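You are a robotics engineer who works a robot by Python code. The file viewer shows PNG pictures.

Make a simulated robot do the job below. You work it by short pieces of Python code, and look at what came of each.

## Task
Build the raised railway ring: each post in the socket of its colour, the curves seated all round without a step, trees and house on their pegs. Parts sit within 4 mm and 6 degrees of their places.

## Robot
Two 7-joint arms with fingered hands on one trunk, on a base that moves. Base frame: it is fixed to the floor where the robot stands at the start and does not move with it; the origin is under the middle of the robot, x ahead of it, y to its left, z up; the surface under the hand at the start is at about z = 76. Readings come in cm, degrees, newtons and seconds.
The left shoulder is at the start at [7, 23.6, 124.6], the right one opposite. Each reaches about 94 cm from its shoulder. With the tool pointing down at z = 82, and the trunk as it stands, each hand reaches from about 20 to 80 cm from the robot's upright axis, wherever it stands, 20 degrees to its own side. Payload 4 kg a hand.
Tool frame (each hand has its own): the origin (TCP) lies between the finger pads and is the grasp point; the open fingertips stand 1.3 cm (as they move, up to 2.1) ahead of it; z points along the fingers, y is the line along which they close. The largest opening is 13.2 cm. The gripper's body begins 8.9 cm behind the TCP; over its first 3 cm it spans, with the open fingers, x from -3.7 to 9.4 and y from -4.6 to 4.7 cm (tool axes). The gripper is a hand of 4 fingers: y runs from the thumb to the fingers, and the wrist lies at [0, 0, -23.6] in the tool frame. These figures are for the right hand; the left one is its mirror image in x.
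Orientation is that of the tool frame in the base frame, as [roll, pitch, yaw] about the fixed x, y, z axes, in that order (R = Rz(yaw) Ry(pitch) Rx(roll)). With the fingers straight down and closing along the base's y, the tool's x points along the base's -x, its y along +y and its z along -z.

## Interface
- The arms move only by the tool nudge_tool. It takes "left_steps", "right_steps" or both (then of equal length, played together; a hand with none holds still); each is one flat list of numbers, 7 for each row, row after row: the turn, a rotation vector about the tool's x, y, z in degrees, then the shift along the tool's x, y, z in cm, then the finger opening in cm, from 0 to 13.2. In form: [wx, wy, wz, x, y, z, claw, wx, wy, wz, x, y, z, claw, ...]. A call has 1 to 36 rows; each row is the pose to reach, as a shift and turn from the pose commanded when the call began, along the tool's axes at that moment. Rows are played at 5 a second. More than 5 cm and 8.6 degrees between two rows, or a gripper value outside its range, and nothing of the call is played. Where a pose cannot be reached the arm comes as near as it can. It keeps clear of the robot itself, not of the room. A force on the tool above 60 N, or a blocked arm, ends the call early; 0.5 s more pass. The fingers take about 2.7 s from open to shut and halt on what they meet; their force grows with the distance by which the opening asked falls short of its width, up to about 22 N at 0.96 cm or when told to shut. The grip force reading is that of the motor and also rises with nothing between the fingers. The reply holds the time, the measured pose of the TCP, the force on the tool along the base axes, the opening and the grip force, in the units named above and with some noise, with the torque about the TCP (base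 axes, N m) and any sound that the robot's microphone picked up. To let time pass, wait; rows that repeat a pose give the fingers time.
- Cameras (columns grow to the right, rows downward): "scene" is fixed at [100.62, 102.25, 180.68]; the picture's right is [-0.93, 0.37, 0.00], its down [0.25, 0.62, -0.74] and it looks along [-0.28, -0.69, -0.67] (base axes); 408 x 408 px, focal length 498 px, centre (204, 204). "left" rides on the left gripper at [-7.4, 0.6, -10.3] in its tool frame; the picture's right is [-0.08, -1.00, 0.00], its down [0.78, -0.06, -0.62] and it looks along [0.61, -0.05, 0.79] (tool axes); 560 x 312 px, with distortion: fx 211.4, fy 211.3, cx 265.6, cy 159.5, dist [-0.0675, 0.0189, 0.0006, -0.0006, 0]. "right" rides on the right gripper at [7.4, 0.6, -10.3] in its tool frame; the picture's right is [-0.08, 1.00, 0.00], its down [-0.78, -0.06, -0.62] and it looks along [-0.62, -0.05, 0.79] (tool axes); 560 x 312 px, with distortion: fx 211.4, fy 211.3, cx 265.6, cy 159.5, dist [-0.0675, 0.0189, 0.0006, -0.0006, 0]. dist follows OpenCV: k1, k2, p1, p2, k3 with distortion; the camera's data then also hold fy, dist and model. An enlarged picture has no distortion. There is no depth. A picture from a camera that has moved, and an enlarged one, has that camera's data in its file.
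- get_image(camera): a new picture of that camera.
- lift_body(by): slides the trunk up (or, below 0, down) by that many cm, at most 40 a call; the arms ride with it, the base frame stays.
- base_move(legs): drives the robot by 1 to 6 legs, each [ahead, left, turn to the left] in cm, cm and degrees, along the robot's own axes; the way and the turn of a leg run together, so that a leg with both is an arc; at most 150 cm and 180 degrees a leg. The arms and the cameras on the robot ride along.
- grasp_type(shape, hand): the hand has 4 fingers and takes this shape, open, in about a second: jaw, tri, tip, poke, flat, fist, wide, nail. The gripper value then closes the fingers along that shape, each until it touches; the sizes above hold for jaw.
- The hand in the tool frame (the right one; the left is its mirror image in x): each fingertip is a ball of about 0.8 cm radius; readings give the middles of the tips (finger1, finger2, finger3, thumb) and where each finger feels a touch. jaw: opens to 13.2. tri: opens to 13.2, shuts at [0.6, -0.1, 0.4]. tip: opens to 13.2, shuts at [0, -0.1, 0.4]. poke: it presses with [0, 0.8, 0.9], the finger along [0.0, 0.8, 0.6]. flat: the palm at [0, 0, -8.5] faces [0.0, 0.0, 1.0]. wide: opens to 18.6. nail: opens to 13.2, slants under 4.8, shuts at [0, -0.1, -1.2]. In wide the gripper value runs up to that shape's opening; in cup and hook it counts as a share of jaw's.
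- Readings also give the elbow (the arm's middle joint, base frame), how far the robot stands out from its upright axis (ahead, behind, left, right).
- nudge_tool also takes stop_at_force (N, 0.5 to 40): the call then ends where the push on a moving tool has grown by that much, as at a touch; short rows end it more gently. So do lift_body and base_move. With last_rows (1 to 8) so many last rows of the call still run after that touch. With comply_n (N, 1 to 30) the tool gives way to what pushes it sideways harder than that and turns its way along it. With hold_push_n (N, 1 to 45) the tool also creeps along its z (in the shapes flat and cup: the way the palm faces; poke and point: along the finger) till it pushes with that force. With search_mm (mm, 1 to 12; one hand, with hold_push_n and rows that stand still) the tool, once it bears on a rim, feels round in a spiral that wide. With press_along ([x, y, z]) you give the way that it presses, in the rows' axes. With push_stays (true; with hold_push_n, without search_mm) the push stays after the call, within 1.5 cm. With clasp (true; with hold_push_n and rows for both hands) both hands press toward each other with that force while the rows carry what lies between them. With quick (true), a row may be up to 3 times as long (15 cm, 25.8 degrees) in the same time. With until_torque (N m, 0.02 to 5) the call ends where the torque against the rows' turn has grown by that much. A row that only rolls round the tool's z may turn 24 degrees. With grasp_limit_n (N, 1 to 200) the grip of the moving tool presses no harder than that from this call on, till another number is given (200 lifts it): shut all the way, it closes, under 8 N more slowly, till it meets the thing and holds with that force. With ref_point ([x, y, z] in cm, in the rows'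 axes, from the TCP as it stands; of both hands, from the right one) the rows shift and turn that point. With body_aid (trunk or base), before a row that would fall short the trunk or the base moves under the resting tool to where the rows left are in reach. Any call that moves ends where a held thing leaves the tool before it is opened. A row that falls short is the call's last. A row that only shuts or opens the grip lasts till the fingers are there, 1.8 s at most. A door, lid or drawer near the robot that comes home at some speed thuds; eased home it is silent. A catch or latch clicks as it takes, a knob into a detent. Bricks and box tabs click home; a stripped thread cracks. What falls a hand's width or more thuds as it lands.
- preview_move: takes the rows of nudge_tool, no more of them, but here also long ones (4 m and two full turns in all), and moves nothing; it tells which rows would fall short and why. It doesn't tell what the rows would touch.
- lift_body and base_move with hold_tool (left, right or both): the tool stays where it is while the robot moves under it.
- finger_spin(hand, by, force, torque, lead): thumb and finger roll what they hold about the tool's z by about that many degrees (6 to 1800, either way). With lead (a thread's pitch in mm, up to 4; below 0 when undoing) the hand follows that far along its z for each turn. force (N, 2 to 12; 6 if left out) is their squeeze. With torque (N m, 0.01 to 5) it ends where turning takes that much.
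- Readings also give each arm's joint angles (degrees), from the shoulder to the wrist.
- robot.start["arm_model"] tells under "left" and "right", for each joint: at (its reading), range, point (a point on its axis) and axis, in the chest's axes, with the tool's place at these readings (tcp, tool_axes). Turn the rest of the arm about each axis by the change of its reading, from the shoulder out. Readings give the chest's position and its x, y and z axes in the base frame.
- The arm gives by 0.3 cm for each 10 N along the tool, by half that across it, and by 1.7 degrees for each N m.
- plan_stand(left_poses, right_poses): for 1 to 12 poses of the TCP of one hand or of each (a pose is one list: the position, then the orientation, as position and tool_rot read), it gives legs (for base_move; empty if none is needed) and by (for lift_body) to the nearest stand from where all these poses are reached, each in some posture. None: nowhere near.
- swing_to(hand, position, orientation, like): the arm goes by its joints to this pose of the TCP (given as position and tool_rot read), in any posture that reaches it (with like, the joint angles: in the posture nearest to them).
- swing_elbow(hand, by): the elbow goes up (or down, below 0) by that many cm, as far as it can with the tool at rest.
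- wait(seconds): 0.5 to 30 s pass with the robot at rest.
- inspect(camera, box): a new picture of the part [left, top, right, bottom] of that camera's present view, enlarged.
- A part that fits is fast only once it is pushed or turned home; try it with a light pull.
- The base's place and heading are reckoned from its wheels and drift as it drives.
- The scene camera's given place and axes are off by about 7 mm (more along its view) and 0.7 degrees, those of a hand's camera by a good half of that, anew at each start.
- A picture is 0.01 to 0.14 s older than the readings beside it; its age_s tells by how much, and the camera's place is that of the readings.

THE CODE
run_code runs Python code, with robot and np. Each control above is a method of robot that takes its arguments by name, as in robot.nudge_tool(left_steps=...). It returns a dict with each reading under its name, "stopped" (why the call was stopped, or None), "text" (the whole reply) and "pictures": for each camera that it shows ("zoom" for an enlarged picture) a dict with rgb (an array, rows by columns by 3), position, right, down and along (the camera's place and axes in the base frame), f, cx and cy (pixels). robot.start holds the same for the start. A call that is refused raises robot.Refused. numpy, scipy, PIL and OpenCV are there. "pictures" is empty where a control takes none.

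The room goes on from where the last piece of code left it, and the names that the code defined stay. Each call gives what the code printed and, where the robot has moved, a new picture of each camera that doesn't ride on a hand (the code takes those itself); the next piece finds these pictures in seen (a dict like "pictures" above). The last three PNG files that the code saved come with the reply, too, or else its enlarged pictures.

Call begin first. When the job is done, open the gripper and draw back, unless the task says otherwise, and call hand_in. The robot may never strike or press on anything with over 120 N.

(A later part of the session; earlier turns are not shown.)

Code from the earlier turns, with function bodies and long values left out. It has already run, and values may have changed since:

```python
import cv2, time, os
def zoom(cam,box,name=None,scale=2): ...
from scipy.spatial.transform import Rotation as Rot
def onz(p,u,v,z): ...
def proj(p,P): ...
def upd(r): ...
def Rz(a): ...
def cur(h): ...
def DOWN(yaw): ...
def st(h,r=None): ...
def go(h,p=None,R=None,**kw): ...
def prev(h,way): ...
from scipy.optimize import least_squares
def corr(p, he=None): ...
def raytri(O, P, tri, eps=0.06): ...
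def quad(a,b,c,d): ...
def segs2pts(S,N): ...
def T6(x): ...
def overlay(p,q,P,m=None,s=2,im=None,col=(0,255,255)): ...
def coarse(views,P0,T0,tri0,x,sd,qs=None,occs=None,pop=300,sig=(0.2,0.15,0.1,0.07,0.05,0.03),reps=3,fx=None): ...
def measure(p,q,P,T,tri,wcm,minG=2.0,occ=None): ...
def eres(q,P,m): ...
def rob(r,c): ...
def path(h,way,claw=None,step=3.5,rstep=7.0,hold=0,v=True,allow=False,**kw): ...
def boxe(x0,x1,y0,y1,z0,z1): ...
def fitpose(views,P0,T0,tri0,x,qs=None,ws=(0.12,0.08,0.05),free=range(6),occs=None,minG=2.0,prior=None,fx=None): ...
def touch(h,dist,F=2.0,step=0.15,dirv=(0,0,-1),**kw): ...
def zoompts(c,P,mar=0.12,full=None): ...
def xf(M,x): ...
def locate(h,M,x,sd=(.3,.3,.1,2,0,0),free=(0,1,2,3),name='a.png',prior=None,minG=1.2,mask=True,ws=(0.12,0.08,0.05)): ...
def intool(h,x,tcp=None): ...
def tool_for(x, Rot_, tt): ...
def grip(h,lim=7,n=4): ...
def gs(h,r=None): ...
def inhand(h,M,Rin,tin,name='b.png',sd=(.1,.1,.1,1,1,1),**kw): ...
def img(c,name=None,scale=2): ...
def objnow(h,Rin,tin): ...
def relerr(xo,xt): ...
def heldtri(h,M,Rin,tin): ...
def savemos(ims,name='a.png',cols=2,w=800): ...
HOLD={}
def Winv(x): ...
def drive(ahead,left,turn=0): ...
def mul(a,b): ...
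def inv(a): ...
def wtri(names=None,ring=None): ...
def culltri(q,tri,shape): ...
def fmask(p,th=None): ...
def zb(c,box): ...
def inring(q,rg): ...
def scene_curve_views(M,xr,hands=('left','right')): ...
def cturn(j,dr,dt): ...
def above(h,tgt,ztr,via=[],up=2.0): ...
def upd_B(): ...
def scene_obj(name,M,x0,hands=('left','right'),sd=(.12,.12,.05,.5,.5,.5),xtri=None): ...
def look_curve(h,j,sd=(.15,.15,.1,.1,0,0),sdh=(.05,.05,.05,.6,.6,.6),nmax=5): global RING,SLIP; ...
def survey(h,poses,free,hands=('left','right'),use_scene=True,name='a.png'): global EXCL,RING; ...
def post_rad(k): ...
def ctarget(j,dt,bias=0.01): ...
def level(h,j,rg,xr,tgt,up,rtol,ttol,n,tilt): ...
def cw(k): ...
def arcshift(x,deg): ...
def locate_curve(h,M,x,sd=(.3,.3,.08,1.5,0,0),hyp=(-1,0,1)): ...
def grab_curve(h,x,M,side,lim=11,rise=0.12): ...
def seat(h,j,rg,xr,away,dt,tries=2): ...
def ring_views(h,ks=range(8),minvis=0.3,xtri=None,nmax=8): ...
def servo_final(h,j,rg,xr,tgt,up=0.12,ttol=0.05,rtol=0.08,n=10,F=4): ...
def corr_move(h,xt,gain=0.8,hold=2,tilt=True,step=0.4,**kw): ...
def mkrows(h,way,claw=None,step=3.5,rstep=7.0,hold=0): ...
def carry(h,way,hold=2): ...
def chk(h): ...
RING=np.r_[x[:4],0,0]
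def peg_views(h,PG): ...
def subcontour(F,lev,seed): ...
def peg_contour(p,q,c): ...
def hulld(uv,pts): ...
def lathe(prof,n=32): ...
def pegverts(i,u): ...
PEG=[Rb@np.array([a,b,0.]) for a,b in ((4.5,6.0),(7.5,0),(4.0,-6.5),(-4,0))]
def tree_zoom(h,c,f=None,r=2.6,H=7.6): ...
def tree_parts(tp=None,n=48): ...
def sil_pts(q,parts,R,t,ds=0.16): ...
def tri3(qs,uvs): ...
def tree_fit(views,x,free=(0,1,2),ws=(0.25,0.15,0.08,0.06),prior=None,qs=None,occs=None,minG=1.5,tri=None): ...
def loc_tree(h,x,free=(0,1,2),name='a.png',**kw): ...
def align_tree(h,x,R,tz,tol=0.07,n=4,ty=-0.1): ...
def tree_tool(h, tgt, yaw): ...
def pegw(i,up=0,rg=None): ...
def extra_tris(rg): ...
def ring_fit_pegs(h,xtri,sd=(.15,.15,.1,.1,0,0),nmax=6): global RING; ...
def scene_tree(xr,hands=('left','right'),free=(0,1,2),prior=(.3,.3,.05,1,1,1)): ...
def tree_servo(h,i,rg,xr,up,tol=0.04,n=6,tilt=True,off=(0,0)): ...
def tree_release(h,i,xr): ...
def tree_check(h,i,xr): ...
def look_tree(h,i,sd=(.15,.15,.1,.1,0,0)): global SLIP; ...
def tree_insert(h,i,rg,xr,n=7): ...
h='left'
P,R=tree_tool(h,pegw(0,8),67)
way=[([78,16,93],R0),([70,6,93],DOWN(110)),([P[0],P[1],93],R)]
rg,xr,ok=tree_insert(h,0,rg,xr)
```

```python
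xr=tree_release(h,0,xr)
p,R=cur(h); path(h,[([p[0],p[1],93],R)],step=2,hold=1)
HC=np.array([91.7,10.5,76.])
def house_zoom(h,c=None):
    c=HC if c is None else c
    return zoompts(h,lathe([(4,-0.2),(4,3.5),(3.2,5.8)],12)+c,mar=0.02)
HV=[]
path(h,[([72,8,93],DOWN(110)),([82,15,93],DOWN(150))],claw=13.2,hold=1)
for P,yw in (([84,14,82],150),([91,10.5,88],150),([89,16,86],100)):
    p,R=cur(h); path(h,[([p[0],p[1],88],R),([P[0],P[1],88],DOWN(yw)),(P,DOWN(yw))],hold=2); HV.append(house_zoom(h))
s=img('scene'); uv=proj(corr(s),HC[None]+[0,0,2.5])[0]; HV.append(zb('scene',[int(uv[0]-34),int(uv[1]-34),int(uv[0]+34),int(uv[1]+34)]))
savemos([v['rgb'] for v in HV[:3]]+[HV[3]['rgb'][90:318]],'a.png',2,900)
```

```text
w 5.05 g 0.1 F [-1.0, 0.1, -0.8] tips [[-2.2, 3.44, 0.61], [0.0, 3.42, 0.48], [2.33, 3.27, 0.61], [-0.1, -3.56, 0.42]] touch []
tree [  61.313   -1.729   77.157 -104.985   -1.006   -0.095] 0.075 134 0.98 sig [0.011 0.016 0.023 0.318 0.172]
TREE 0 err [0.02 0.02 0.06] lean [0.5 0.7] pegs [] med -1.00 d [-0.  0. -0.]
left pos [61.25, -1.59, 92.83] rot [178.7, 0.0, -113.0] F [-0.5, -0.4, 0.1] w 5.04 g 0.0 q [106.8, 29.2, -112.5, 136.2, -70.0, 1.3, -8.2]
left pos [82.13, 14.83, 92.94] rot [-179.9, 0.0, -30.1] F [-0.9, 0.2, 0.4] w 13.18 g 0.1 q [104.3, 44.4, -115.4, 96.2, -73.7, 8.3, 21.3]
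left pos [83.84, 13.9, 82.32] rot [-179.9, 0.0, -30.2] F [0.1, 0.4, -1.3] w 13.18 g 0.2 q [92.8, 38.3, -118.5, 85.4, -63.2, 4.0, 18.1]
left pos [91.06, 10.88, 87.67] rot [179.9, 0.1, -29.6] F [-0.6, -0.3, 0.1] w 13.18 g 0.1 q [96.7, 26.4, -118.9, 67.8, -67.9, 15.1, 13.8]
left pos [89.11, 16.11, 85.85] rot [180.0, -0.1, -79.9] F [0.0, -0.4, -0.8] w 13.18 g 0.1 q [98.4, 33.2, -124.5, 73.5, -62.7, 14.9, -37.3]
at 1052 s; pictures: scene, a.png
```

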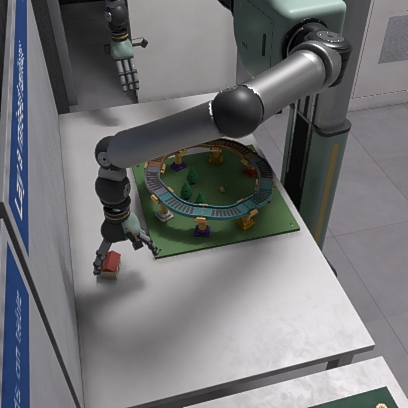

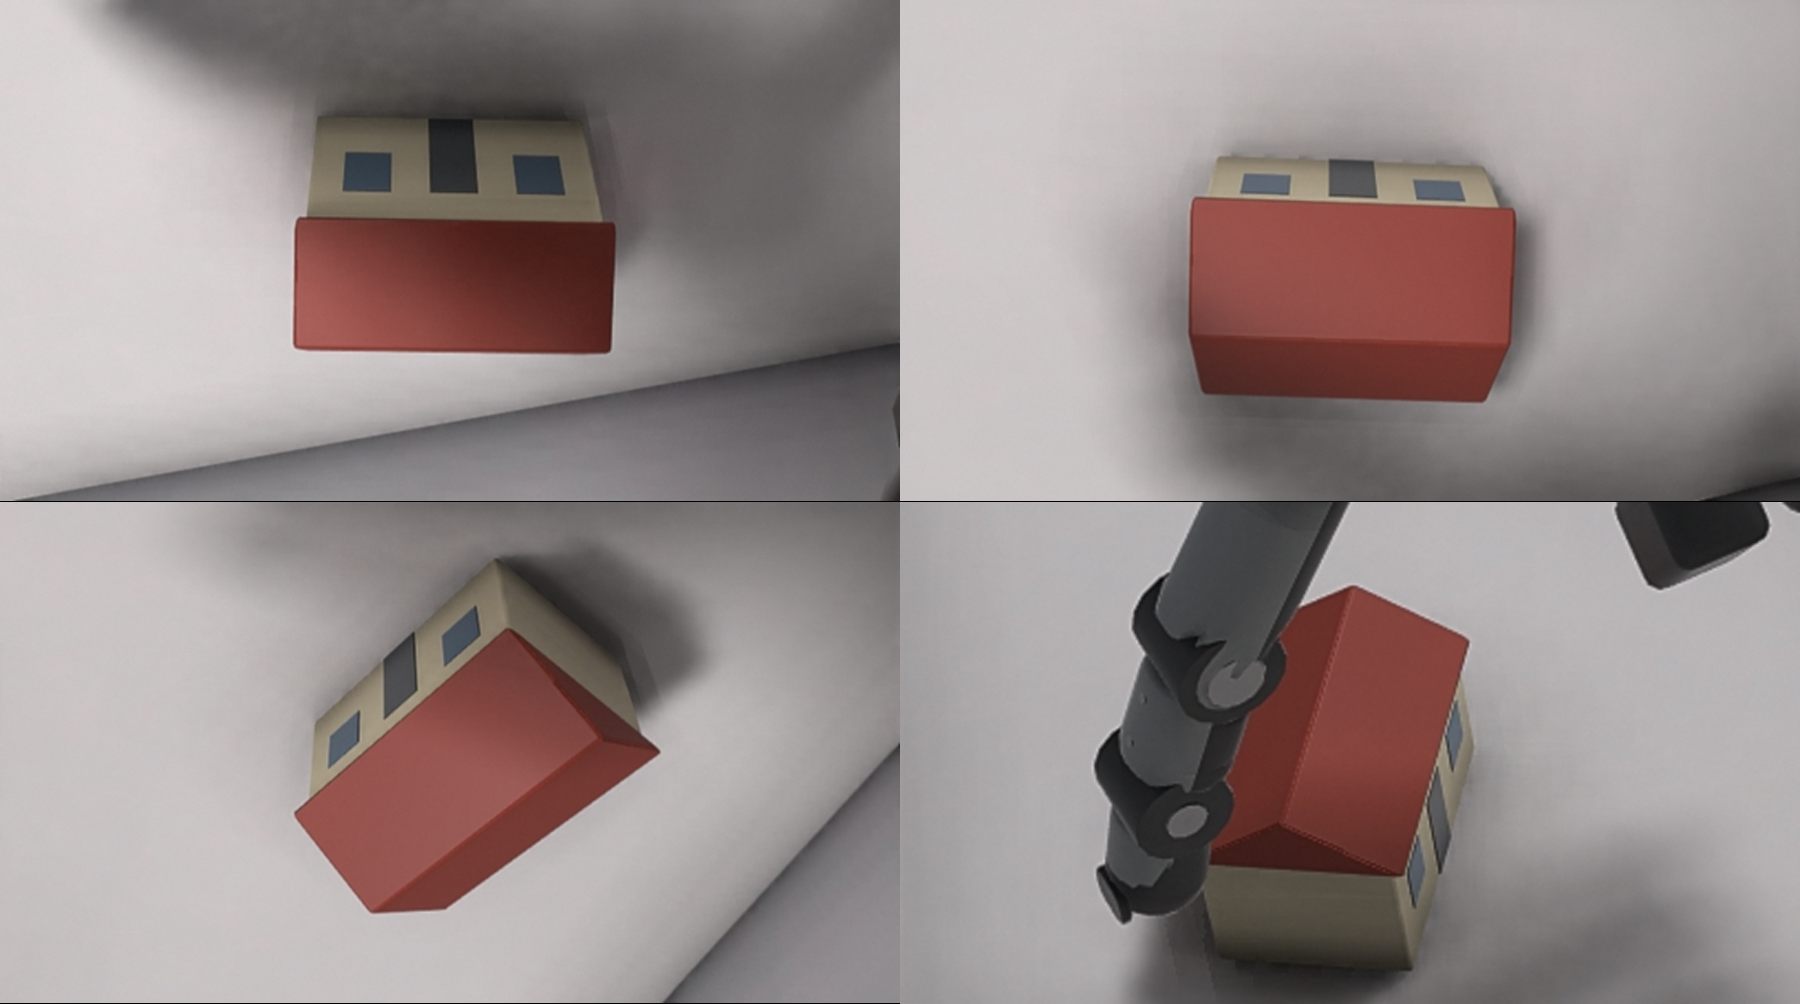

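```python
HP=np.array([2.8,1.8,3.2,3.0,2.0,4.8, 1.2,2.2,1.2,2.2,0.45,2.2])
def house_pts(hp):
    a,b,hw,oa,ob,hr,w0,w1,z0,z1,dw,dh=hp
    D={}
    for s,n in ((1,'+'),(-1,'-')):
        D['bf'+n]=[s*a,b,0]; D['bb'+n]=[s*a,-b,0]; D['ef'+n]=[s*oa,ob,hw]; D['eb'+n]=[s*oa,-ob,hw]; D['r'+n]=[s*oa,0,hr]
    D['wa']=[-w1,b,z0]; D['wb']=[-w0,b,z1]; D['wc']=[w0,b,z0]; D['wd']=[w1,b,z1]; D['da']=[-dw,b,0]; D['db']=[dw,b,dh]
    return D
cl=[(0,'bf-',319,117),(0,'bf+',583,121),(0,'ef-',297,218),(0,'ef+',615,224),(0,'r-',294,347),(0,'r+',611,352),(0,'wa',346,152),(0,'wb',392,192),(0,'wc',513,155),(0,'wd',565,195),(0,'da',429,119),(0,'db',478,193),
(1,'bf-',318,157),(1,'bf+',584,166),(1,'ef-',293,198),(1,'ef+',615,209),(1,'r-',289,335),(1,'r+',610,346),(1,'eb-',303,393),(1,'eb+',586,402),
(2,'bf+',498,57),(2,'bf-',318,221),(2,'ef+',509,127),(2,'ef-',295,312),(2,'r+',600,237),(2,'r-',373,410),(2,'eb+',659,250),(2,'eb-',446,407),(2,'bb+',620,164)]
qs=[corr(p) for p in HV[:3]]
def FF(u):
    D=house_pts(u[:12]); X=u[12:].reshape(3,4); r=[]
    for v,n,a,b in cl:
        P=Rz(X[v,3])@np.array(D[n])+X[v,:3]; r+=list(proj(qs[v],P[None])[0]-(np.array([a,b])+.5)*560/900+.5)
    return np.r_[r,((X-X.mean(0))/[.07,.07,.07,.15]).ravel(),(X[:,2].mean()-75.87)/0.05]
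s=least_squares(FF,np.r_[HP,[91.7,10.5,75.87,62]*3],loss='soft_l1'); HP=s.x[:12]; XH=s.x[12:].reshape(3,4); print(HP,XH,np.median(np.abs(s.fun)))
def house_model(hp,ds=0.22):
    a,b,hw,oa,ob,hr,w0,w1,z0,z1,dw,dh=hp
    S,tr=boxe(-a,a,-b,b,0,hw); S=[s for s in S if not (s[0][2]>0.1 and s[1][2]>0.1)]
    A=np.array
    for sx in (1,-1):
        e1,e2,r=A([sx*oa,ob,hw]),A([sx*oa,-ob,hw]),A([sx*oa,0,hr]); S+=[(e1,e2),(e1,r),(e2,r)]; tr+=[[e1,e2,r]]
    for y,z in ((ob,hw),(-ob,hw),(0,hr)): S.append((A([-oa,y,z]),A([oa,y,z])))
    for sy in (1,-1): tr+=quad(A([-oa,sy*ob,hw]),A([oa,sy*ob,hw]),A([oa,0,hr]),A([-oa,0,hr]))
    tr+=quad(A([-oa,ob,hw]),A([oa,ob,hw]),A([oa,-ob,hw]),A([-oa,-ob,hw]))
    y=b+0.01
    for x0,x1,za,zb_ in ((w0,w1,z0,z1),(-w1,-w0,z0,z1),(-dw,dw,0,dh)):
        S+=[(A([x0,y,za]),A([x0,y,zb_])),(A([x1,y,za]),A([x1,y,zb_])),(A([x0,y,zb_]),A([x1,y,zb_]))]
        if za>0: S.append((A([x0,y,za]),A([x1,y,za])))
    global HN
    if HN is None: HN=[max(2,int(np.linalg.norm(s[1]-s[0])/ds)) for s in S]
    P,T=segs2pts(S,HN); return P,T,np.array(tr,float)
HN=None; HM=house_model(HP)
for w in (0.1,0.07,0.05):
    ms=[]
    for p,q,X in zip(HV[:3],qs,XH):
        R,t=T6(np.r_[X,0,0]); ms.append(measure(p,q,HM[0]@R.T+t,HM[1]@R.T,HM[2]@R.T+t,w,1.5))
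    def FF(u,raw=False):
        P=house_model(u[:12])[0]; X=u[12:].reshape(3,4); r=np.concatenate([eres(q,P@Rz(x[3]).T+x[:3],m) for q,x,m in zip(qs,X,ms)])
        return r if raw else np.r_[rob(r,w*3),0.5*((X-X.mean(0))/[.07,.07,.07,.15]).ravel(),0.5*(X[:,2].mean()-75.87)/0.05]
    s=least_squares(FF,np.r_[HP,XH.ravel()],max_nfev=15); HP=s.x[:12]; XH=s.x[12:].reshape(3,4); HM=house_model(HP); print(HP,np.median(np.abs(FF(s.x,True))))
print(XH)
savemos([overlay(p,q,xf(HM,np.r_[X,0,0]),m)[40:560,300:860] for p,q,X,m in zip(HV[:3],qs,XH,ms)],'a.png',3,620)
print('wall',[onz(qs[0],u*560/900,v*560/900,75.87) for u,v in ((20,499),(890,345))])
```

```text
[2.972 2.005 3.149 3.161 2.224 4.589 1.304 2.303 1.085 2.218 0.491 2.205] [[92.314 10.217 75.909 62.119]
 [92.342 10.171 75.992 62.156]
 [92.376 10.183 75.686 62.093]] 0.22277105598914204
[2.984 1.995 3.181 3.18  2.253 4.641 1.304 2.315 1.11  2.259 0.502 2.251] 0.08190931326778056
[2.986 1.995 3.182 3.182 2.252 4.63  1.303 2.315 1.112 2.26  0.503 2.252] 0.07326642292651253
[2.988 1.995 3.183 3.187 2.251 4.603 1.306 2.317 1.114 2.261 0.503 2.255] 0.06736853943956961
[[92.286 10.206 75.888 62.088]
 [92.332 10.16  75.943 62.124]
 [92.308 10.251 75.727 62.058]]
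wall [array([99.988, -9.162, 75.87 ]), array([103.952,  18.566,  75.87 ])]
at 1052 s; pictures: a.png
```

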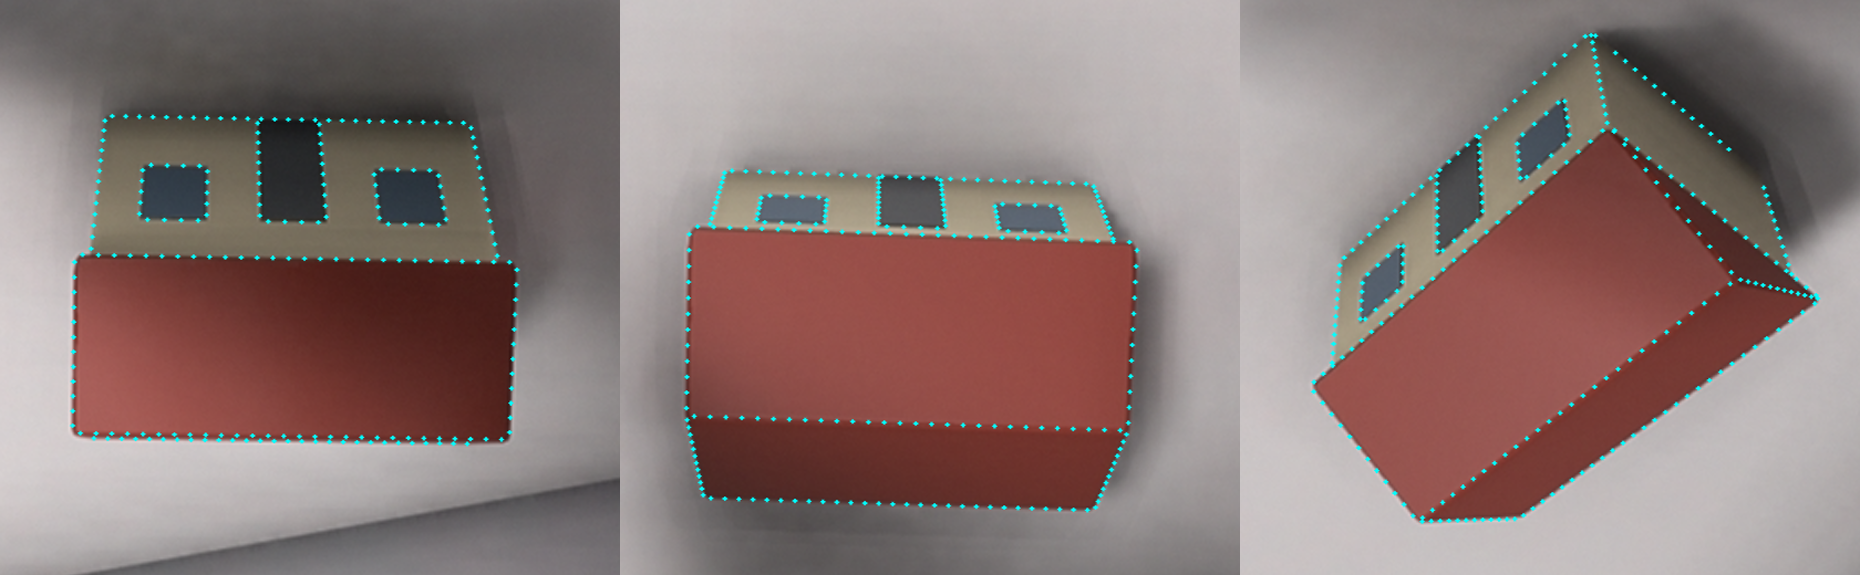

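```python
HP=np.array([2.99,1.995,3.183,3.187,2.251,4.6,1.306,2.317,1.114,2.261,0.503,2.255]); HM=house_model(HP)
xh=np.r_[XH.mean(0),0,0]; Rg=DOWN(62.1)
way=[([91,12,86],DOWN(80)),([xh[0],xh[1],84],Rg)]; prev(h,way+[([xh[0],xh[1],78.3],Rg)])
path(h,way,claw=6.4,hold=2,step=2)
xh,inf=locate(h,HM,xh,sd=(.2,.2,.1,.7,0,0))
def align_house(h,x,tz,tol,n,ty=-0.12):
    for i in range(n):
        R=DOWN(x[3]); P=np.array(x[:3])-R@np.array([0,ty,tz]); p=cur(h)[0]
        if i: P=p+(P-p)*0.7
        go(h,P,R,step=1.0,hold=2,v=False,stop_at_force=3)
        x,inf=locate(h,HM,x,sd=(.1,.1,.08,.3,0,0)); Ri,t=intool(h,x); print('  tin',t)
        if np.abs(t-[0,ty,tz])[:2].max()<tol and abs(t[2]-tz)<0.13: break
    return x
xh=align_house(h,xh,5.5,0.2,1); xh=align_house(h,xh,2.35,0.1,3)
go(h,claw=5.0,hold=2); xh,inf=locate(h,HM,xh,sd=None); print(intool(h,xh)[1]); gs(h); zoom('scene',[80,225,140,285],'s.png',2)
```

```text
every row is in reach
left fingertips at the last pose, as now bent (base frame): [[86.9, 15.7, 77.9], [85.8, 13.7, 77.8], [84.7, 11.6, 77.7], [99.0, 6.6, 78.0]]
left pos [92.29, 10.06, 84.01] rot [-179.8, 0.1, -118.0] F [0.6, -0.4, 0.4] w 6.68 g 0.0 q [94.2, 22.1, -124.1, 62.5, -61.7, 17.8, -73.5]
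loc [92.33  10.341 75.841 62.205  0.     0.   ] sc 0.81 0.108 189 0.87 sig [0.004 0.007 0.018 0.11 ]
loc [92.284 10.289 75.756 62.188  0.     0.   ] sc 0.77 0.07 185 0.9 sig [0.004 0.008 0.014 0.099]
  tin [ 0.079 -0.119  5.337]
loc [92.244 10.201 75.852 62.124  0.     0.   ] sc 0.80 0.068 191 0.88 sig [0.004 0.008 0.011 0.096]
  tin [ 0.039 -0.223  2.367]
loc [92.288 10.254 75.892 62.102  0.     0.   ] sc 0.79 0.067 187 0.89 sig [0.004 0.008 0.011 0.097]
  tin [ 0.021 -0.088  2.315]
left pos [92.15, 10.33, 78.18] rot [179.7, 0.3, -118.0] F [0.5, 0.0, 0.7] w 5.07 g 0.1 q [87.4, 18.8, -125.8, 54.8, -57.6, 17.7, -75.2]
loc [92.292 10.232 75.893 62.105  0.     0.   ] sc 0.00 0.081 177 0.88 sig [0.005 0.008 0.012 0.101]
[ 0.025 -0.084  2.323]
w 5.07 g 0.1 F [0.5, 0.0, 0.7] tips [[-2.33, 3.4, 0.53], [-0.01, 3.35, 0.51], [2.32, 3.24, 0.49], [0.05, -3.41, 0.4]] touch []
at 1060 s; pictures: scene, a.png, s.png
```

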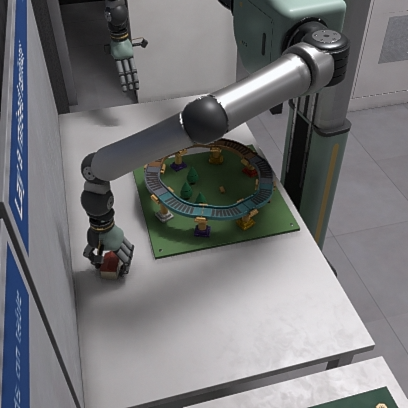

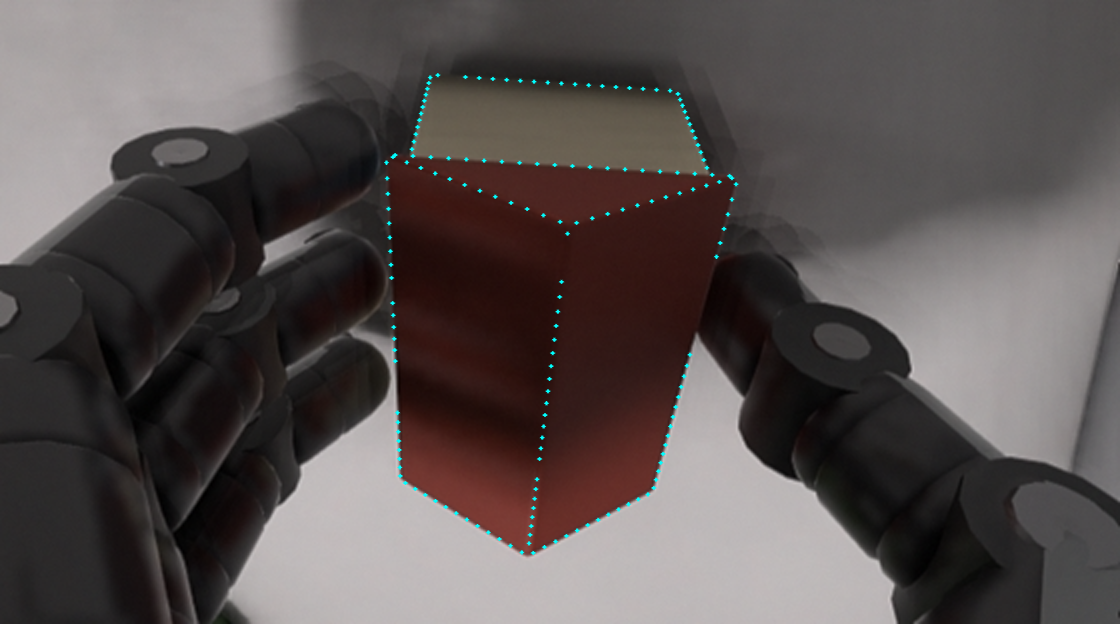

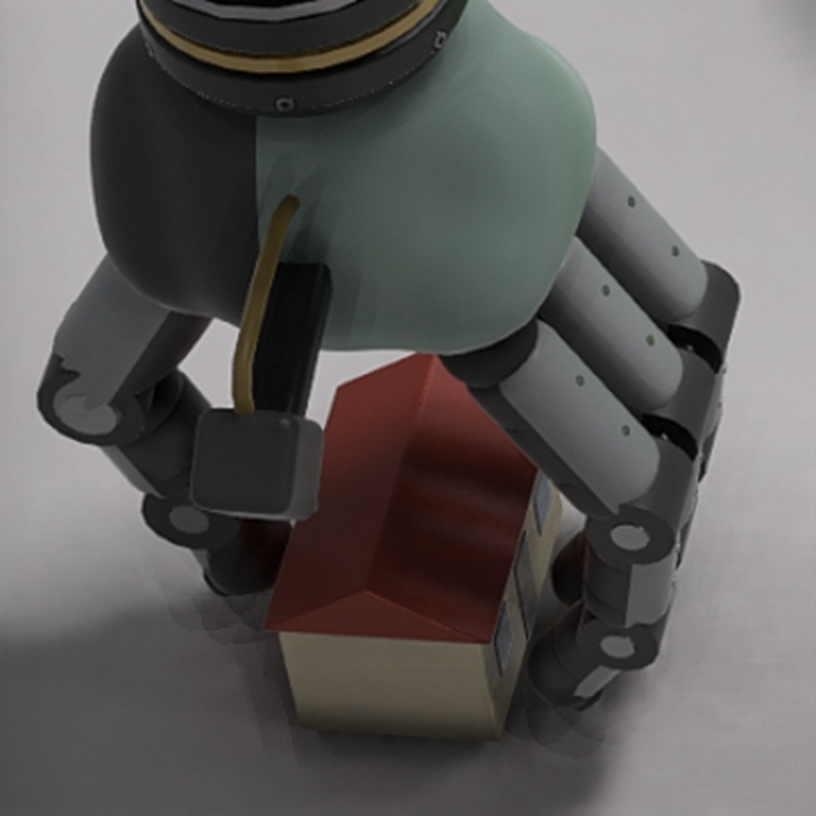

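```python
Rin,tin=intool(h,xh); r=grip(h,9); r=upd(robot.wait(seconds=0.6)); gs(h,r); assert 3.5<r[h+'_width']<4.6
p,R=cur(h); go(h,p+[0,0,2.5],R,step=0.7,hold=1,v=False); go(h,p+[-4,0,8],R,step=1.5,hold=2); img(h)
Rin,tin,inf=inhand(h,HM,Rin,tin,name='a.png',sd=(.12,.12,.1,1,1,1)); gs(h); HOLD[h]=[HM,Rin,tin]
```

```text
w 3.57 g 9.0 F [-0.3, 0.1, -0.5] tips [[-2.31, 2.48, 0.46], [0.04, 2.45, 0.49], [2.31, 2.43, 0.54], [-0.01, -2.79, 0.36]] touch ['left_touch: [[-2.27, 1.83, 0.47], [-0.02, 1.95, 0.54], [2.3, 1.86, 0.48], [-0.02, -2.17, 0.37]]']
w 3.57 g 8.6 F [-0.3, -0.1, -0.6] tips [[-2.31, 2.48, 0.46], [0.04, 2.45, 0.49], [2.31, 2.43, 0.54], [-0.01, -2.79, 0.36]] touch ['left_touch: [[-2.31, 1.86, 0.49], [0.0, 1.81, 0.47], [2.31, 1.94, 0.49], [0.01, -2.04, 0.48]]']
left pos [88.39, 10.46, 86.19] rot [179.7, 0.3, -118.0] F [0.4, 0.0, -1.0] w 3.57 g 9.1 q [97.6, 29.1, -121.4, 76.7, -64.6, 12.4, -68.7]
loc [88.453 10.481 84.019 62.323 -0.486  1.022] sc 0.83 0.069 143 0.95 sig [0.01  0.015 0.015 0.115 0.117 0.188]
   in hand [ 0.005 -0.114  2.266] tilt [-1.074 -0.468 -0.186]
w 3.57 g 9.1 F [0.4, 0.0, -1.0] tips [[-2.31, 2.48, 0.46], [0.04, 2.45, 0.49], [2.31, 2.43, 0.54], [-0.01, -2.79, 0.36]] touch ['left_touch: [[-2.3, 1.88, 0.5], [0.03, 1.89, 0.42], [2.25, 1.89, 0.48], [0.03, -2.17, 0.46]]']
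at 1066 s; pictures: scene, a.png
```

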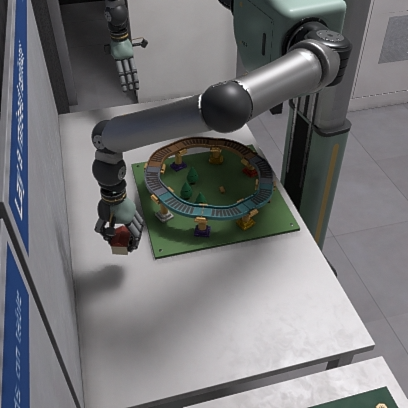

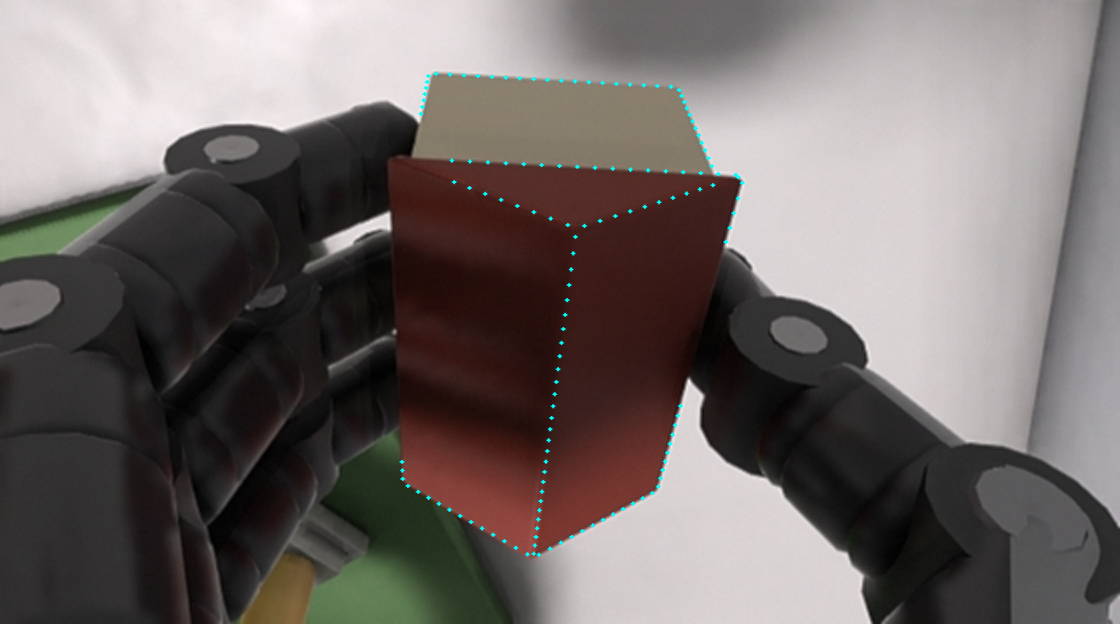

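```python
p,R0=cur(h); go(h,[p[0],p[1],94],R0,hold=1); drive(-10,0); img(h); gs(h)
HT=np.r_[PEG[3],67.5,0,0]
P,R=tool_for(mul(RING,HT)+[0,0,7,0,0,0],Rin,tin); print(P)
carry(h,[([P[0],P[1],94],R)]); prev(h,[(P-[0,0,7.2],R)]); go(h,P,R,hold=2)
def look_house(h,sd=(.15,.15,.1,.1,0,0)):
    global SLIP
    M,Rin,tin=HOLD[h]; img(h); x0=objnow(h,Rin,tin); p=zoompts(h,xf(M,x0)); x0=objnow(h,Rin,tin); oc=fmask(p)
    x,sc=coarse([p],*M,x0,(.05,.05,.05,.5,.5,.5),occs=[oc],sig=(0.12,0.07,0.04),reps=2,pop=150)
    x,inf=fitpose([p],*M,x,occs=[oc],minG=1.0,prior=(.3,.3,.2,2,2,2))
    rg,ims,txt=ring_fit_pegs(h,heldtri(h,M,*intool(h,x)),sd); xr=mul(inv(rg),x); xr0=xr.copy()
    ps,qs,occ=scene_curve_views(M,xr); other=culltri(qs,np.concatenate([wtri(None,np.zeros(6)),extra_tris(np.zeros(6))]),ps['rgb'].shape)
    qh=inring(corr(p),rg); Pm=xf(M,xr); hid=raytri(qs['position'],Pm,other); uv=proj(qs,Pm[hid]); occ=occ.astype(np.uint8)
    for u in uv: cv2.circle(occ,(int(u[0]),int(u[1])),5,1,-1)
    xr,inf=fitpose([p,ps],*M,xr,qs=[qh,qs],occs=[oc,occ.astype(bool)],minG=1.2,ws=(0.14,0.09,0.06))
    R2,t2=intool(h,mul(rg,xr)); SLIP=np.degrees(Rot.from_matrix(R2@Rin.T).as_rotvec()); HOLD[h]=[M,R2,t2]
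    e,a=relerr(xr,HT); print('ERR',e.round(2),a.round(1),'| tin',t2.round(2),'slip',SLIP.round(1),inf['med'],inf['n'],'|',txt,'| hand only',(xr0-xr)[:4].round(2),'scene n',inf['ms'][1][2].sum())
    savemos([overlay(p,qh,xf(M,xr),inf['ms'][0]),overlay(ps,qs,xf(M,xr),inf['ms'][1])[180:636]]+ims[:3],'a.png',3,620); return rg,xr
rg,xr=look_house(h,(.6,.6,.1,.5,0,0)); rg,xr=look_house(h); print(RING)
```

```text
left pos [88.25, 10.48, 93.88] rot [179.7, 0.3, -118.0] F [0.4, -0.4, -0.8] w 3.57 g 8.9 q [105.2, 31.0, -118.8, 80.5, -71.7, 15.9, -68.5]
None [17.03, -13.1, -1.1] [17.55, -12.89, 126.29]
w 3.52 g 9.2 F [-0.1, 0.1, 0.0] tips [[-2.31, 2.59, 0.5], [0.04, 2.45, 0.49], [2.31, 2.43, 0.54], [-0.01, -2.79, 0.36]] touch ['left_touch: [[-2.29, 1.87, 0.55], [-0.06, 1.94, 0.44], [2.32, 1.9, 0.42], [-0.07, -2.15, 0.39]]']
[51.909 -6.478 86.379]
every row is in reach
left fingertips at the last pose, as now bent (base frame): [[49.8, -3.8, 78.8], [49.6, -6.1, 78.7], [49.2, -8.3, 78.8], [54.8, -6.8, 79.0]]
left pos [51.86, -6.45, 86.51] rot [-179.2, -0.4, -98.2] F [0.4, 0.3, -0.2] w 3.53 g 9.0 q [98.3, 18.5, -117.0, 127.8, -65.5, -9.0, 8.3]
ERR [-0.04  0.09  7.11] [-0.9  0.7  0.1] | tin [ 0.01 -0.13  2.27] slip [1.  0.6 0.1] 0.118 259 | pegs [3] med 0.17 d [ 0.01 -0.01 -0.  ] | hand only [-0.02 -0.01 -0.02 -0.03] scene n 117
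ERR [-0.04  0.09  7.11] [-0.9  0.7  0.2] | tin [ 0.01 -0.13  2.27] slip [ 0. -0. -0.] 0.119 261 | pegs [3] med 0.17 d [ 0.01 -0.01 -0.  ] | hand only [-0.02 -0.01 -0.02 -0.05] scene n 118
[56.098 -7.141 77.142 14.393  0.     0.   ]
at 1077 s; pictures: scene, a.png
```

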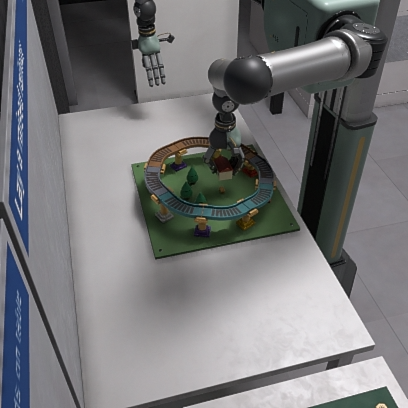

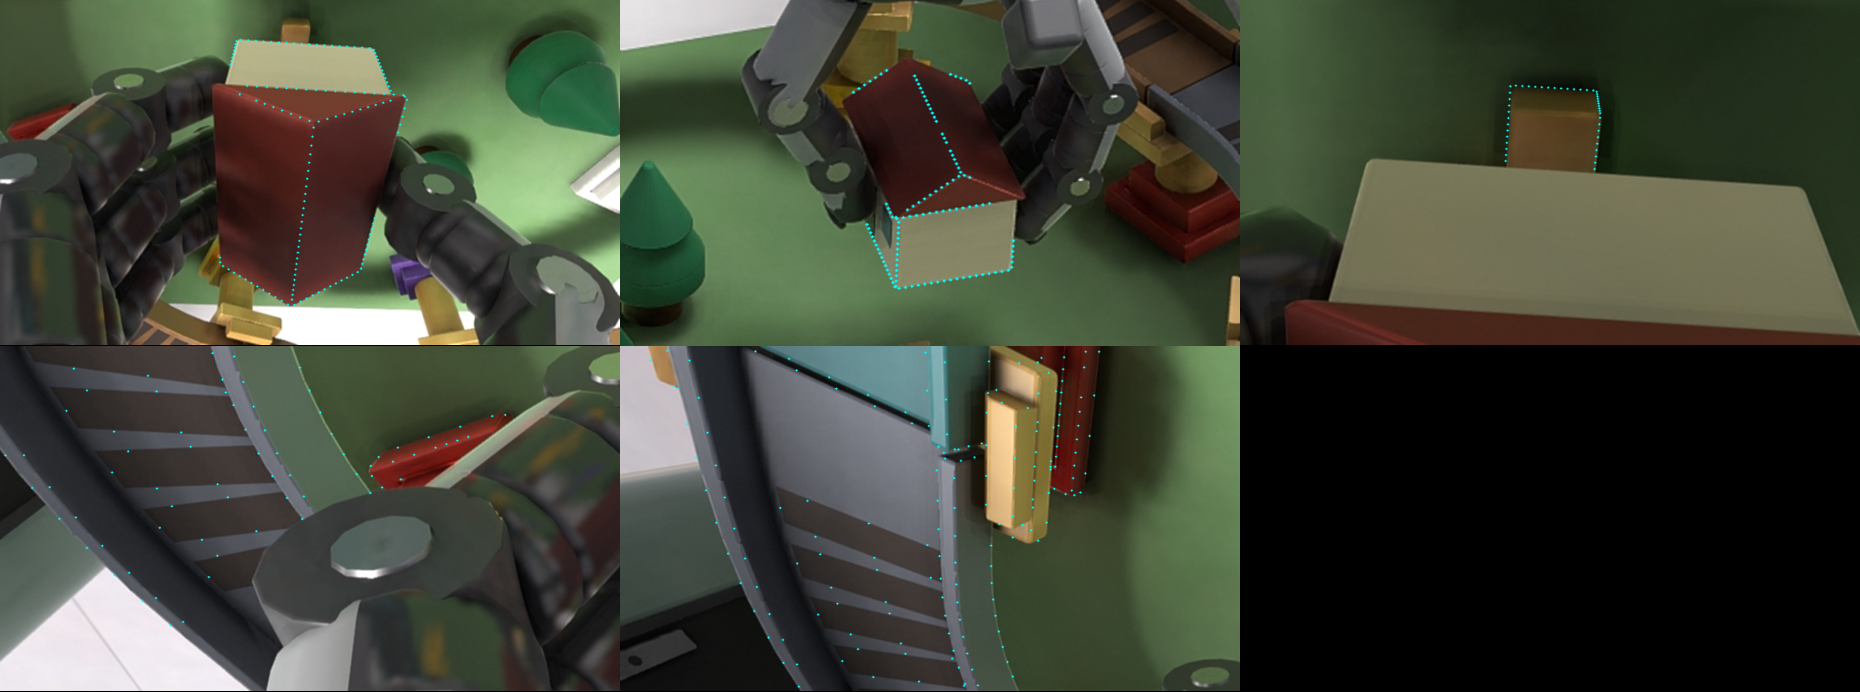

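```python
def house_servo(h,rg,xr,up,tol=0.04,n=6,tilt=True):
    for k in range(n):
        tgt=HT+[0,0,up,0,0,0]
        r=corr_move(h,mul(rg,tgt),gain=0.7,tilt=tilt,stop_at_force=2.5,allow=True)
        rg,xr=look_house(h); e,a=relerr(xr,tgt)
        if r['stopped']: return rg,xr,False
        if np.hypot(*e[:2])<tol and abs(e[2])<0.12 and np.abs(a).max()<0.8: return rg,xr,True
    return rg,xr,np.hypot(*e[:2])<tol*2
rg,xr,ok=house_servo(h,rg,xr,2.5,0.2,1); rg,xr,ok=house_servo(h,rg,xr,1.15); print(ok); st(h)
```

```text
ERR [ 0.03 -0.04  2.63] [-0.  -0.8 -0.3] | tin [-0.02 -0.13  2.26] slip [ 0.1 -0.6  0. ] 0.104 262 | pegs [] med -1.00 d [-0. -0. -0.] | hand only [-0.02 -0.02 -0.02 -0.22] scene n 119
ERR [0.16 0.   1.06] [-0.1 -0.3 -0.4] | tin [-0.01 -0.13  2.26] slip [-0.2 -0.   0.1] 0.096 259 | pegs [] med -1.00 d [-0.  0. -0.] | hand only [-0.02 -0.01 -0.01 -0.07] scene n 116
ERR [0.04 0.04 1.08] [-0.  -0.4  0.1] | tin [-0.01 -0.13  2.26] slip [-0.1 -0.   0. ] 0.095 253 | pegs [] med -1.00 d [-0.  0. -0.] | hand only [-0.02 -0.01 -0.02 -0.05] scene n 112
ERR [-0.02  0.04  1.23] [ 0.4  0.2 -0.1] | tin [-0.01 -0.12  2.26] slip [-0.2  0.2  0.1] 0.124 255 | pegs [] med -1.00 d [-0.  0. -0.] | hand only [-0.01 -0.01 -0.02 -0.  ] scene n 113
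ERR [-0.02  0.05  1.22] [0.2 0.1 0. ] | tin [-0.02 -0.13  2.25] slip [ 0.2 -0.2 -0. ] 0.098 254 | pegs [] med -1.00 d [ 0. -0. -0.] | hand only [-0.02 -0.01 -0.02 -0.05] scene n 110
ERR [ 0.   -0.08  1.25] [-0.   0.   0.2] | tin [-0.02 -0.14  2.25] slip [ 0.2 -0.1 -0.1] 0.085 255 | pegs [] med -1.00 d [-0.  0. -0.] | hand only [-0.02 -0.01 -0.02 -0.12] scene n 113
ERR [-0.05 -0.08  1.17] [0.  0.1 0.1] | tin [-0.01 -0.14  2.26] slip [-0.1  0.   0. ] 0.096 257 | pegs [] med -1.00 d [ 0.  0. -0.] | hand only [-0.02 -0.01 -0.02 -0.09] scene n 114
False
left pos [52.112, -6.5, 80.532] rot [179.77, -0.441, -97.989] F [0.2, 0.8, -0.3] w 3.55 g 9.2 q [91.1, 16.9, -121.8, 120.4, -61.2, -14.3, 2.3]
at 1087 s; pictures: scene, a.png
```

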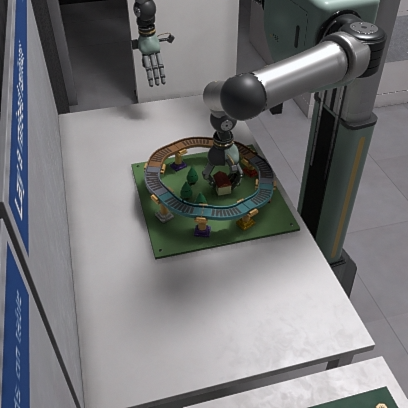

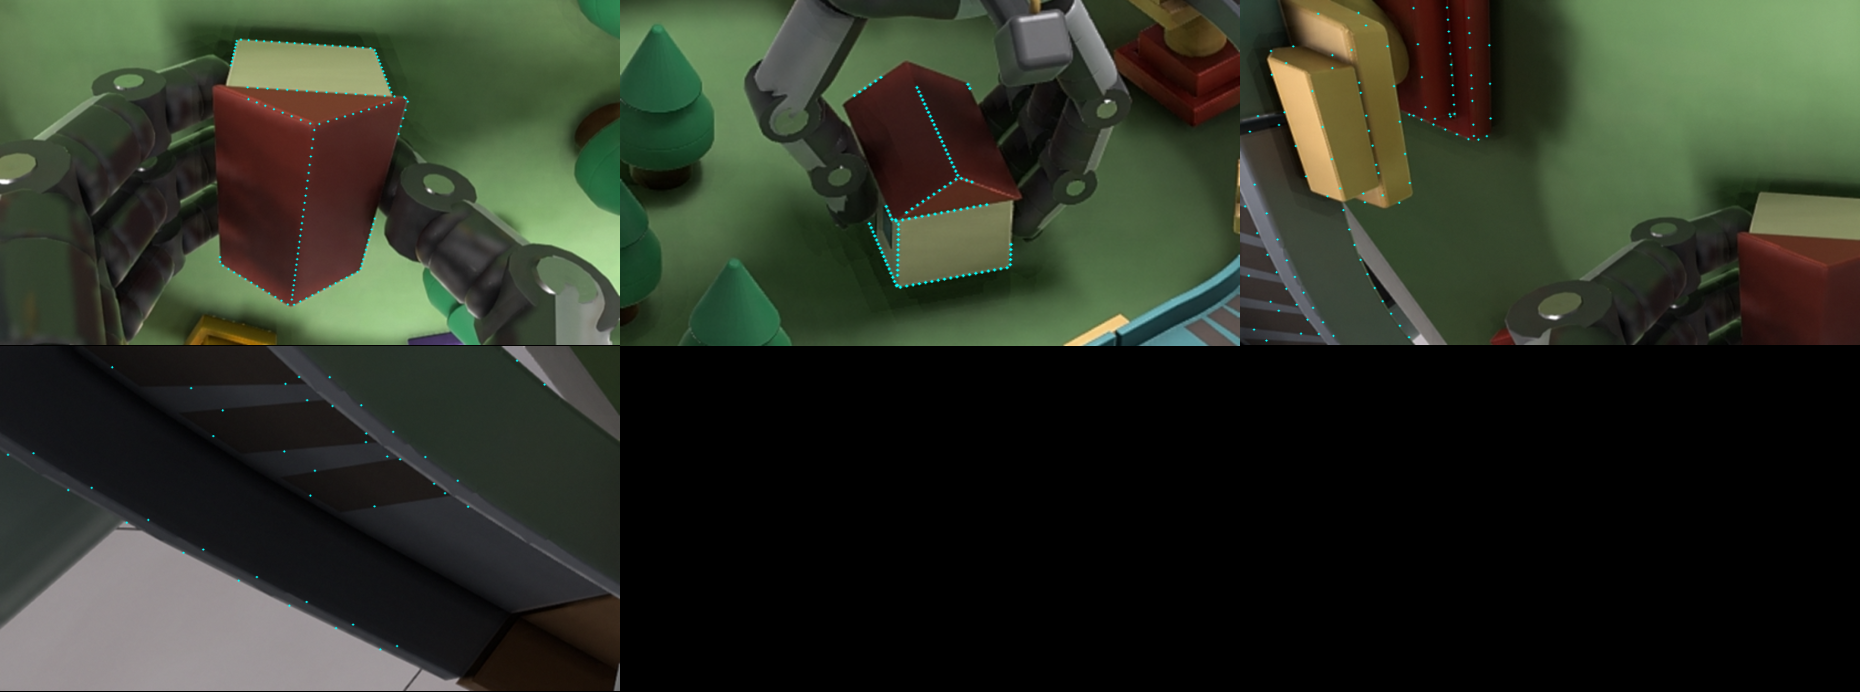

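```python
rg,xr,ok=house_servo(h,rg,xr,1.08,0.05,5,False); print(ok)
r=touch(h,0.55,2.5,0.07); rg,xr=look_house(h); gs(h)
```

```text
ERR [-0.07  0.01  1.11] [0.1 0.1 0.1] | tin [-0.01 -0.13  2.26] slip [-0.1  0.1  0. ] 0.087 253 | pegs [] med -1.00 d [ 0. -0. -0.] | hand only [-0.02 -0.01 -0.02 -0.05] scene n 110
ERR [-0.06  0.    1.11] [0.  0.1 0.1] | tin [-0.02 -0.13  2.25] slip [ 0.1 -0.  -0. ] 0.084 254 | pegs [] med -1.00 d [ 0. -0. -0.] | hand only [-0.02 -0.01 -0.02 -0.1 ] scene n 112
ERR [-0.02  0.04  1.07] [-0.3 -0.2 -0.2] | tin [-0.01 -0.13  2.26] slip [ 0.1  0.1 -0.1] 0.096 258 | pegs [] med -1.00 d [-0. -0. -0.] | hand only [-0.02 -0.01 -0.02 -0.15] scene n 115
True
touch: None [52.19, -6.28, 79.77] [0.2, -1.0, 0.2] [0.01, -0.01, -0.01]
ERR [0.04 0.   0.45] [-0.   0.4 -0.4] | tin [ 0.02 -0.12  2.26] slip [-0.2  0.6  0.1] 0.115 254 | pegs [] med -1.00 d [-0.01  0.   -0.  ] | hand only [-0.01 -0.01 -0.02 -0.07] scene n 111
w 3.55 g 8.9 F [0.2, -1.0, 0.2] tips [[-2.25, 2.55, 0.52], [-0.01, 2.46, 0.62], [2.31, 2.43, 0.54], [-0.01, -2.79, 0.36]] touch ['left_touch: [[-2.3, 1.92, 0.55], [0.01, 1.93, 0.64], [2.35, 1.93, 0.46], [-0.07, -2.15, 0.44]]']
at 1091 s; pictures: scene, a.png
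```

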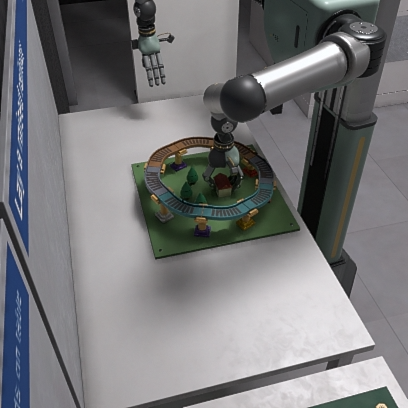

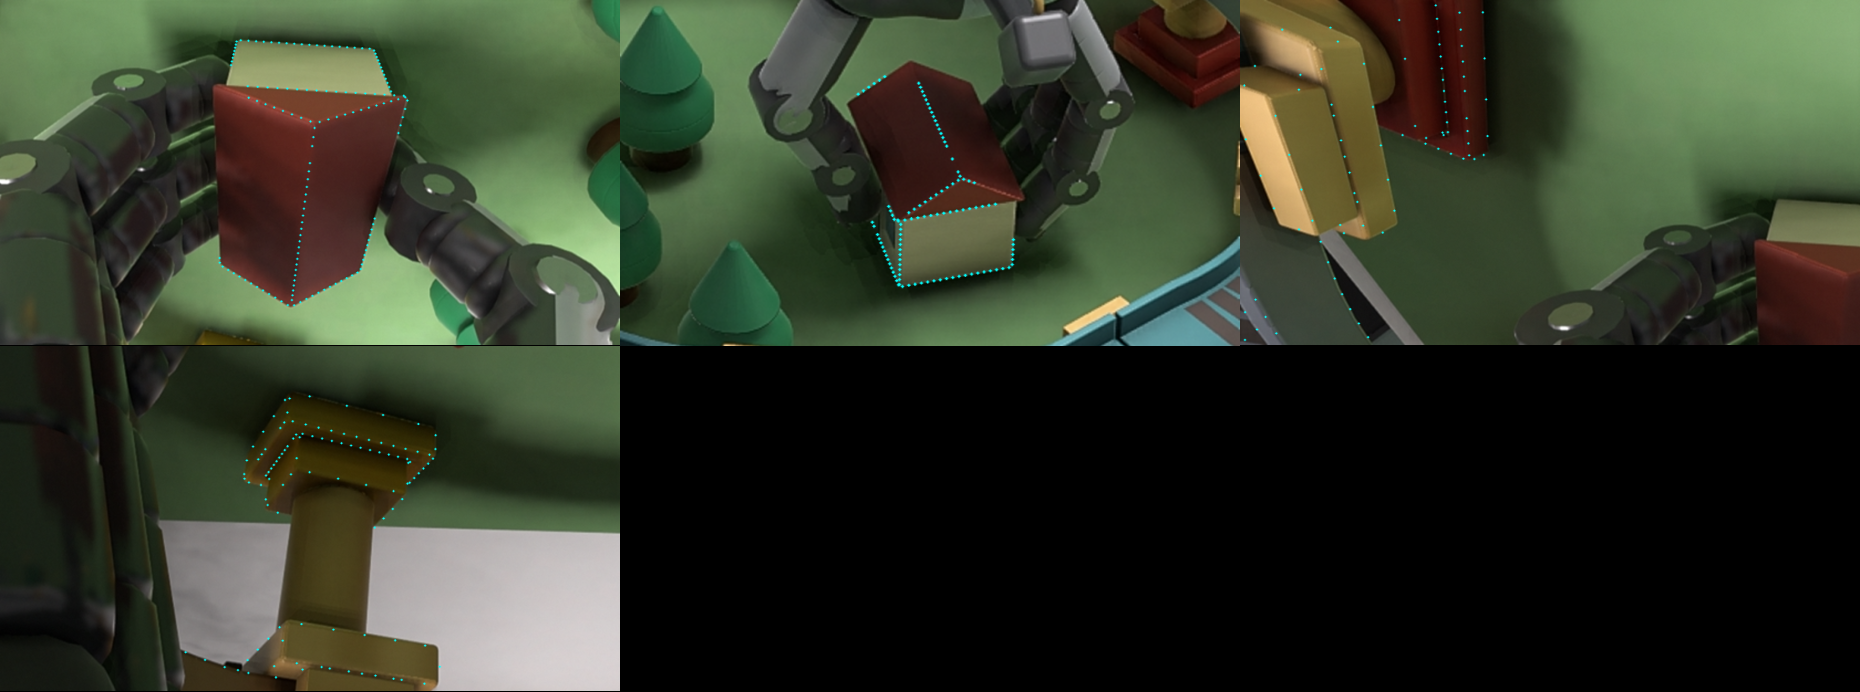

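```python
r=touch(h,0.8,2.5,0.07); rg,xr=look_house(h); gs(h)
```

```text
>> stopped in row 10 (left hand): the force on the tool changed by as much as was asked; the commanded pose now lies on the row's line, as far along as the tool got
touch: stopped in row 10 (left hand): the force on the tool changed by as much as was asked; the commanded pose now lies on the row's line, as far along as the tool got [52.02, -6.44, 79.37] [0.3, 0.7, -0.3] [0.02, 0.0, 0.03]
ERR [-0.03  0.06 -0.04] [ 0.7 -0.3 -0.2] | tin [ 0.01 -0.15  2.29] slip [-0.8 -0.6 -0.1] 0.105 255 | pegs [] med -1.00 d [-0.  0. -0.] | hand only [-0.01 -0.01 -0.01 -0.09] scene n 117
w 3.48 g 8.6 F [0.3, 0.7, -0.3] tips [[-2.25, 2.55, 0.52], [0.01, 2.53, 0.5], [2.31, 2.43, 0.54], [-0.01, -2.79, 0.36]] touch ['left_touch: [[-2.27, 1.96, 0.44], [-0.01, 1.97, 0.5], [2.24, 1.84, 0.56], [-0.06, -2.1, 0.49]]']
at 1093 s; pictures: scene, a.png
```

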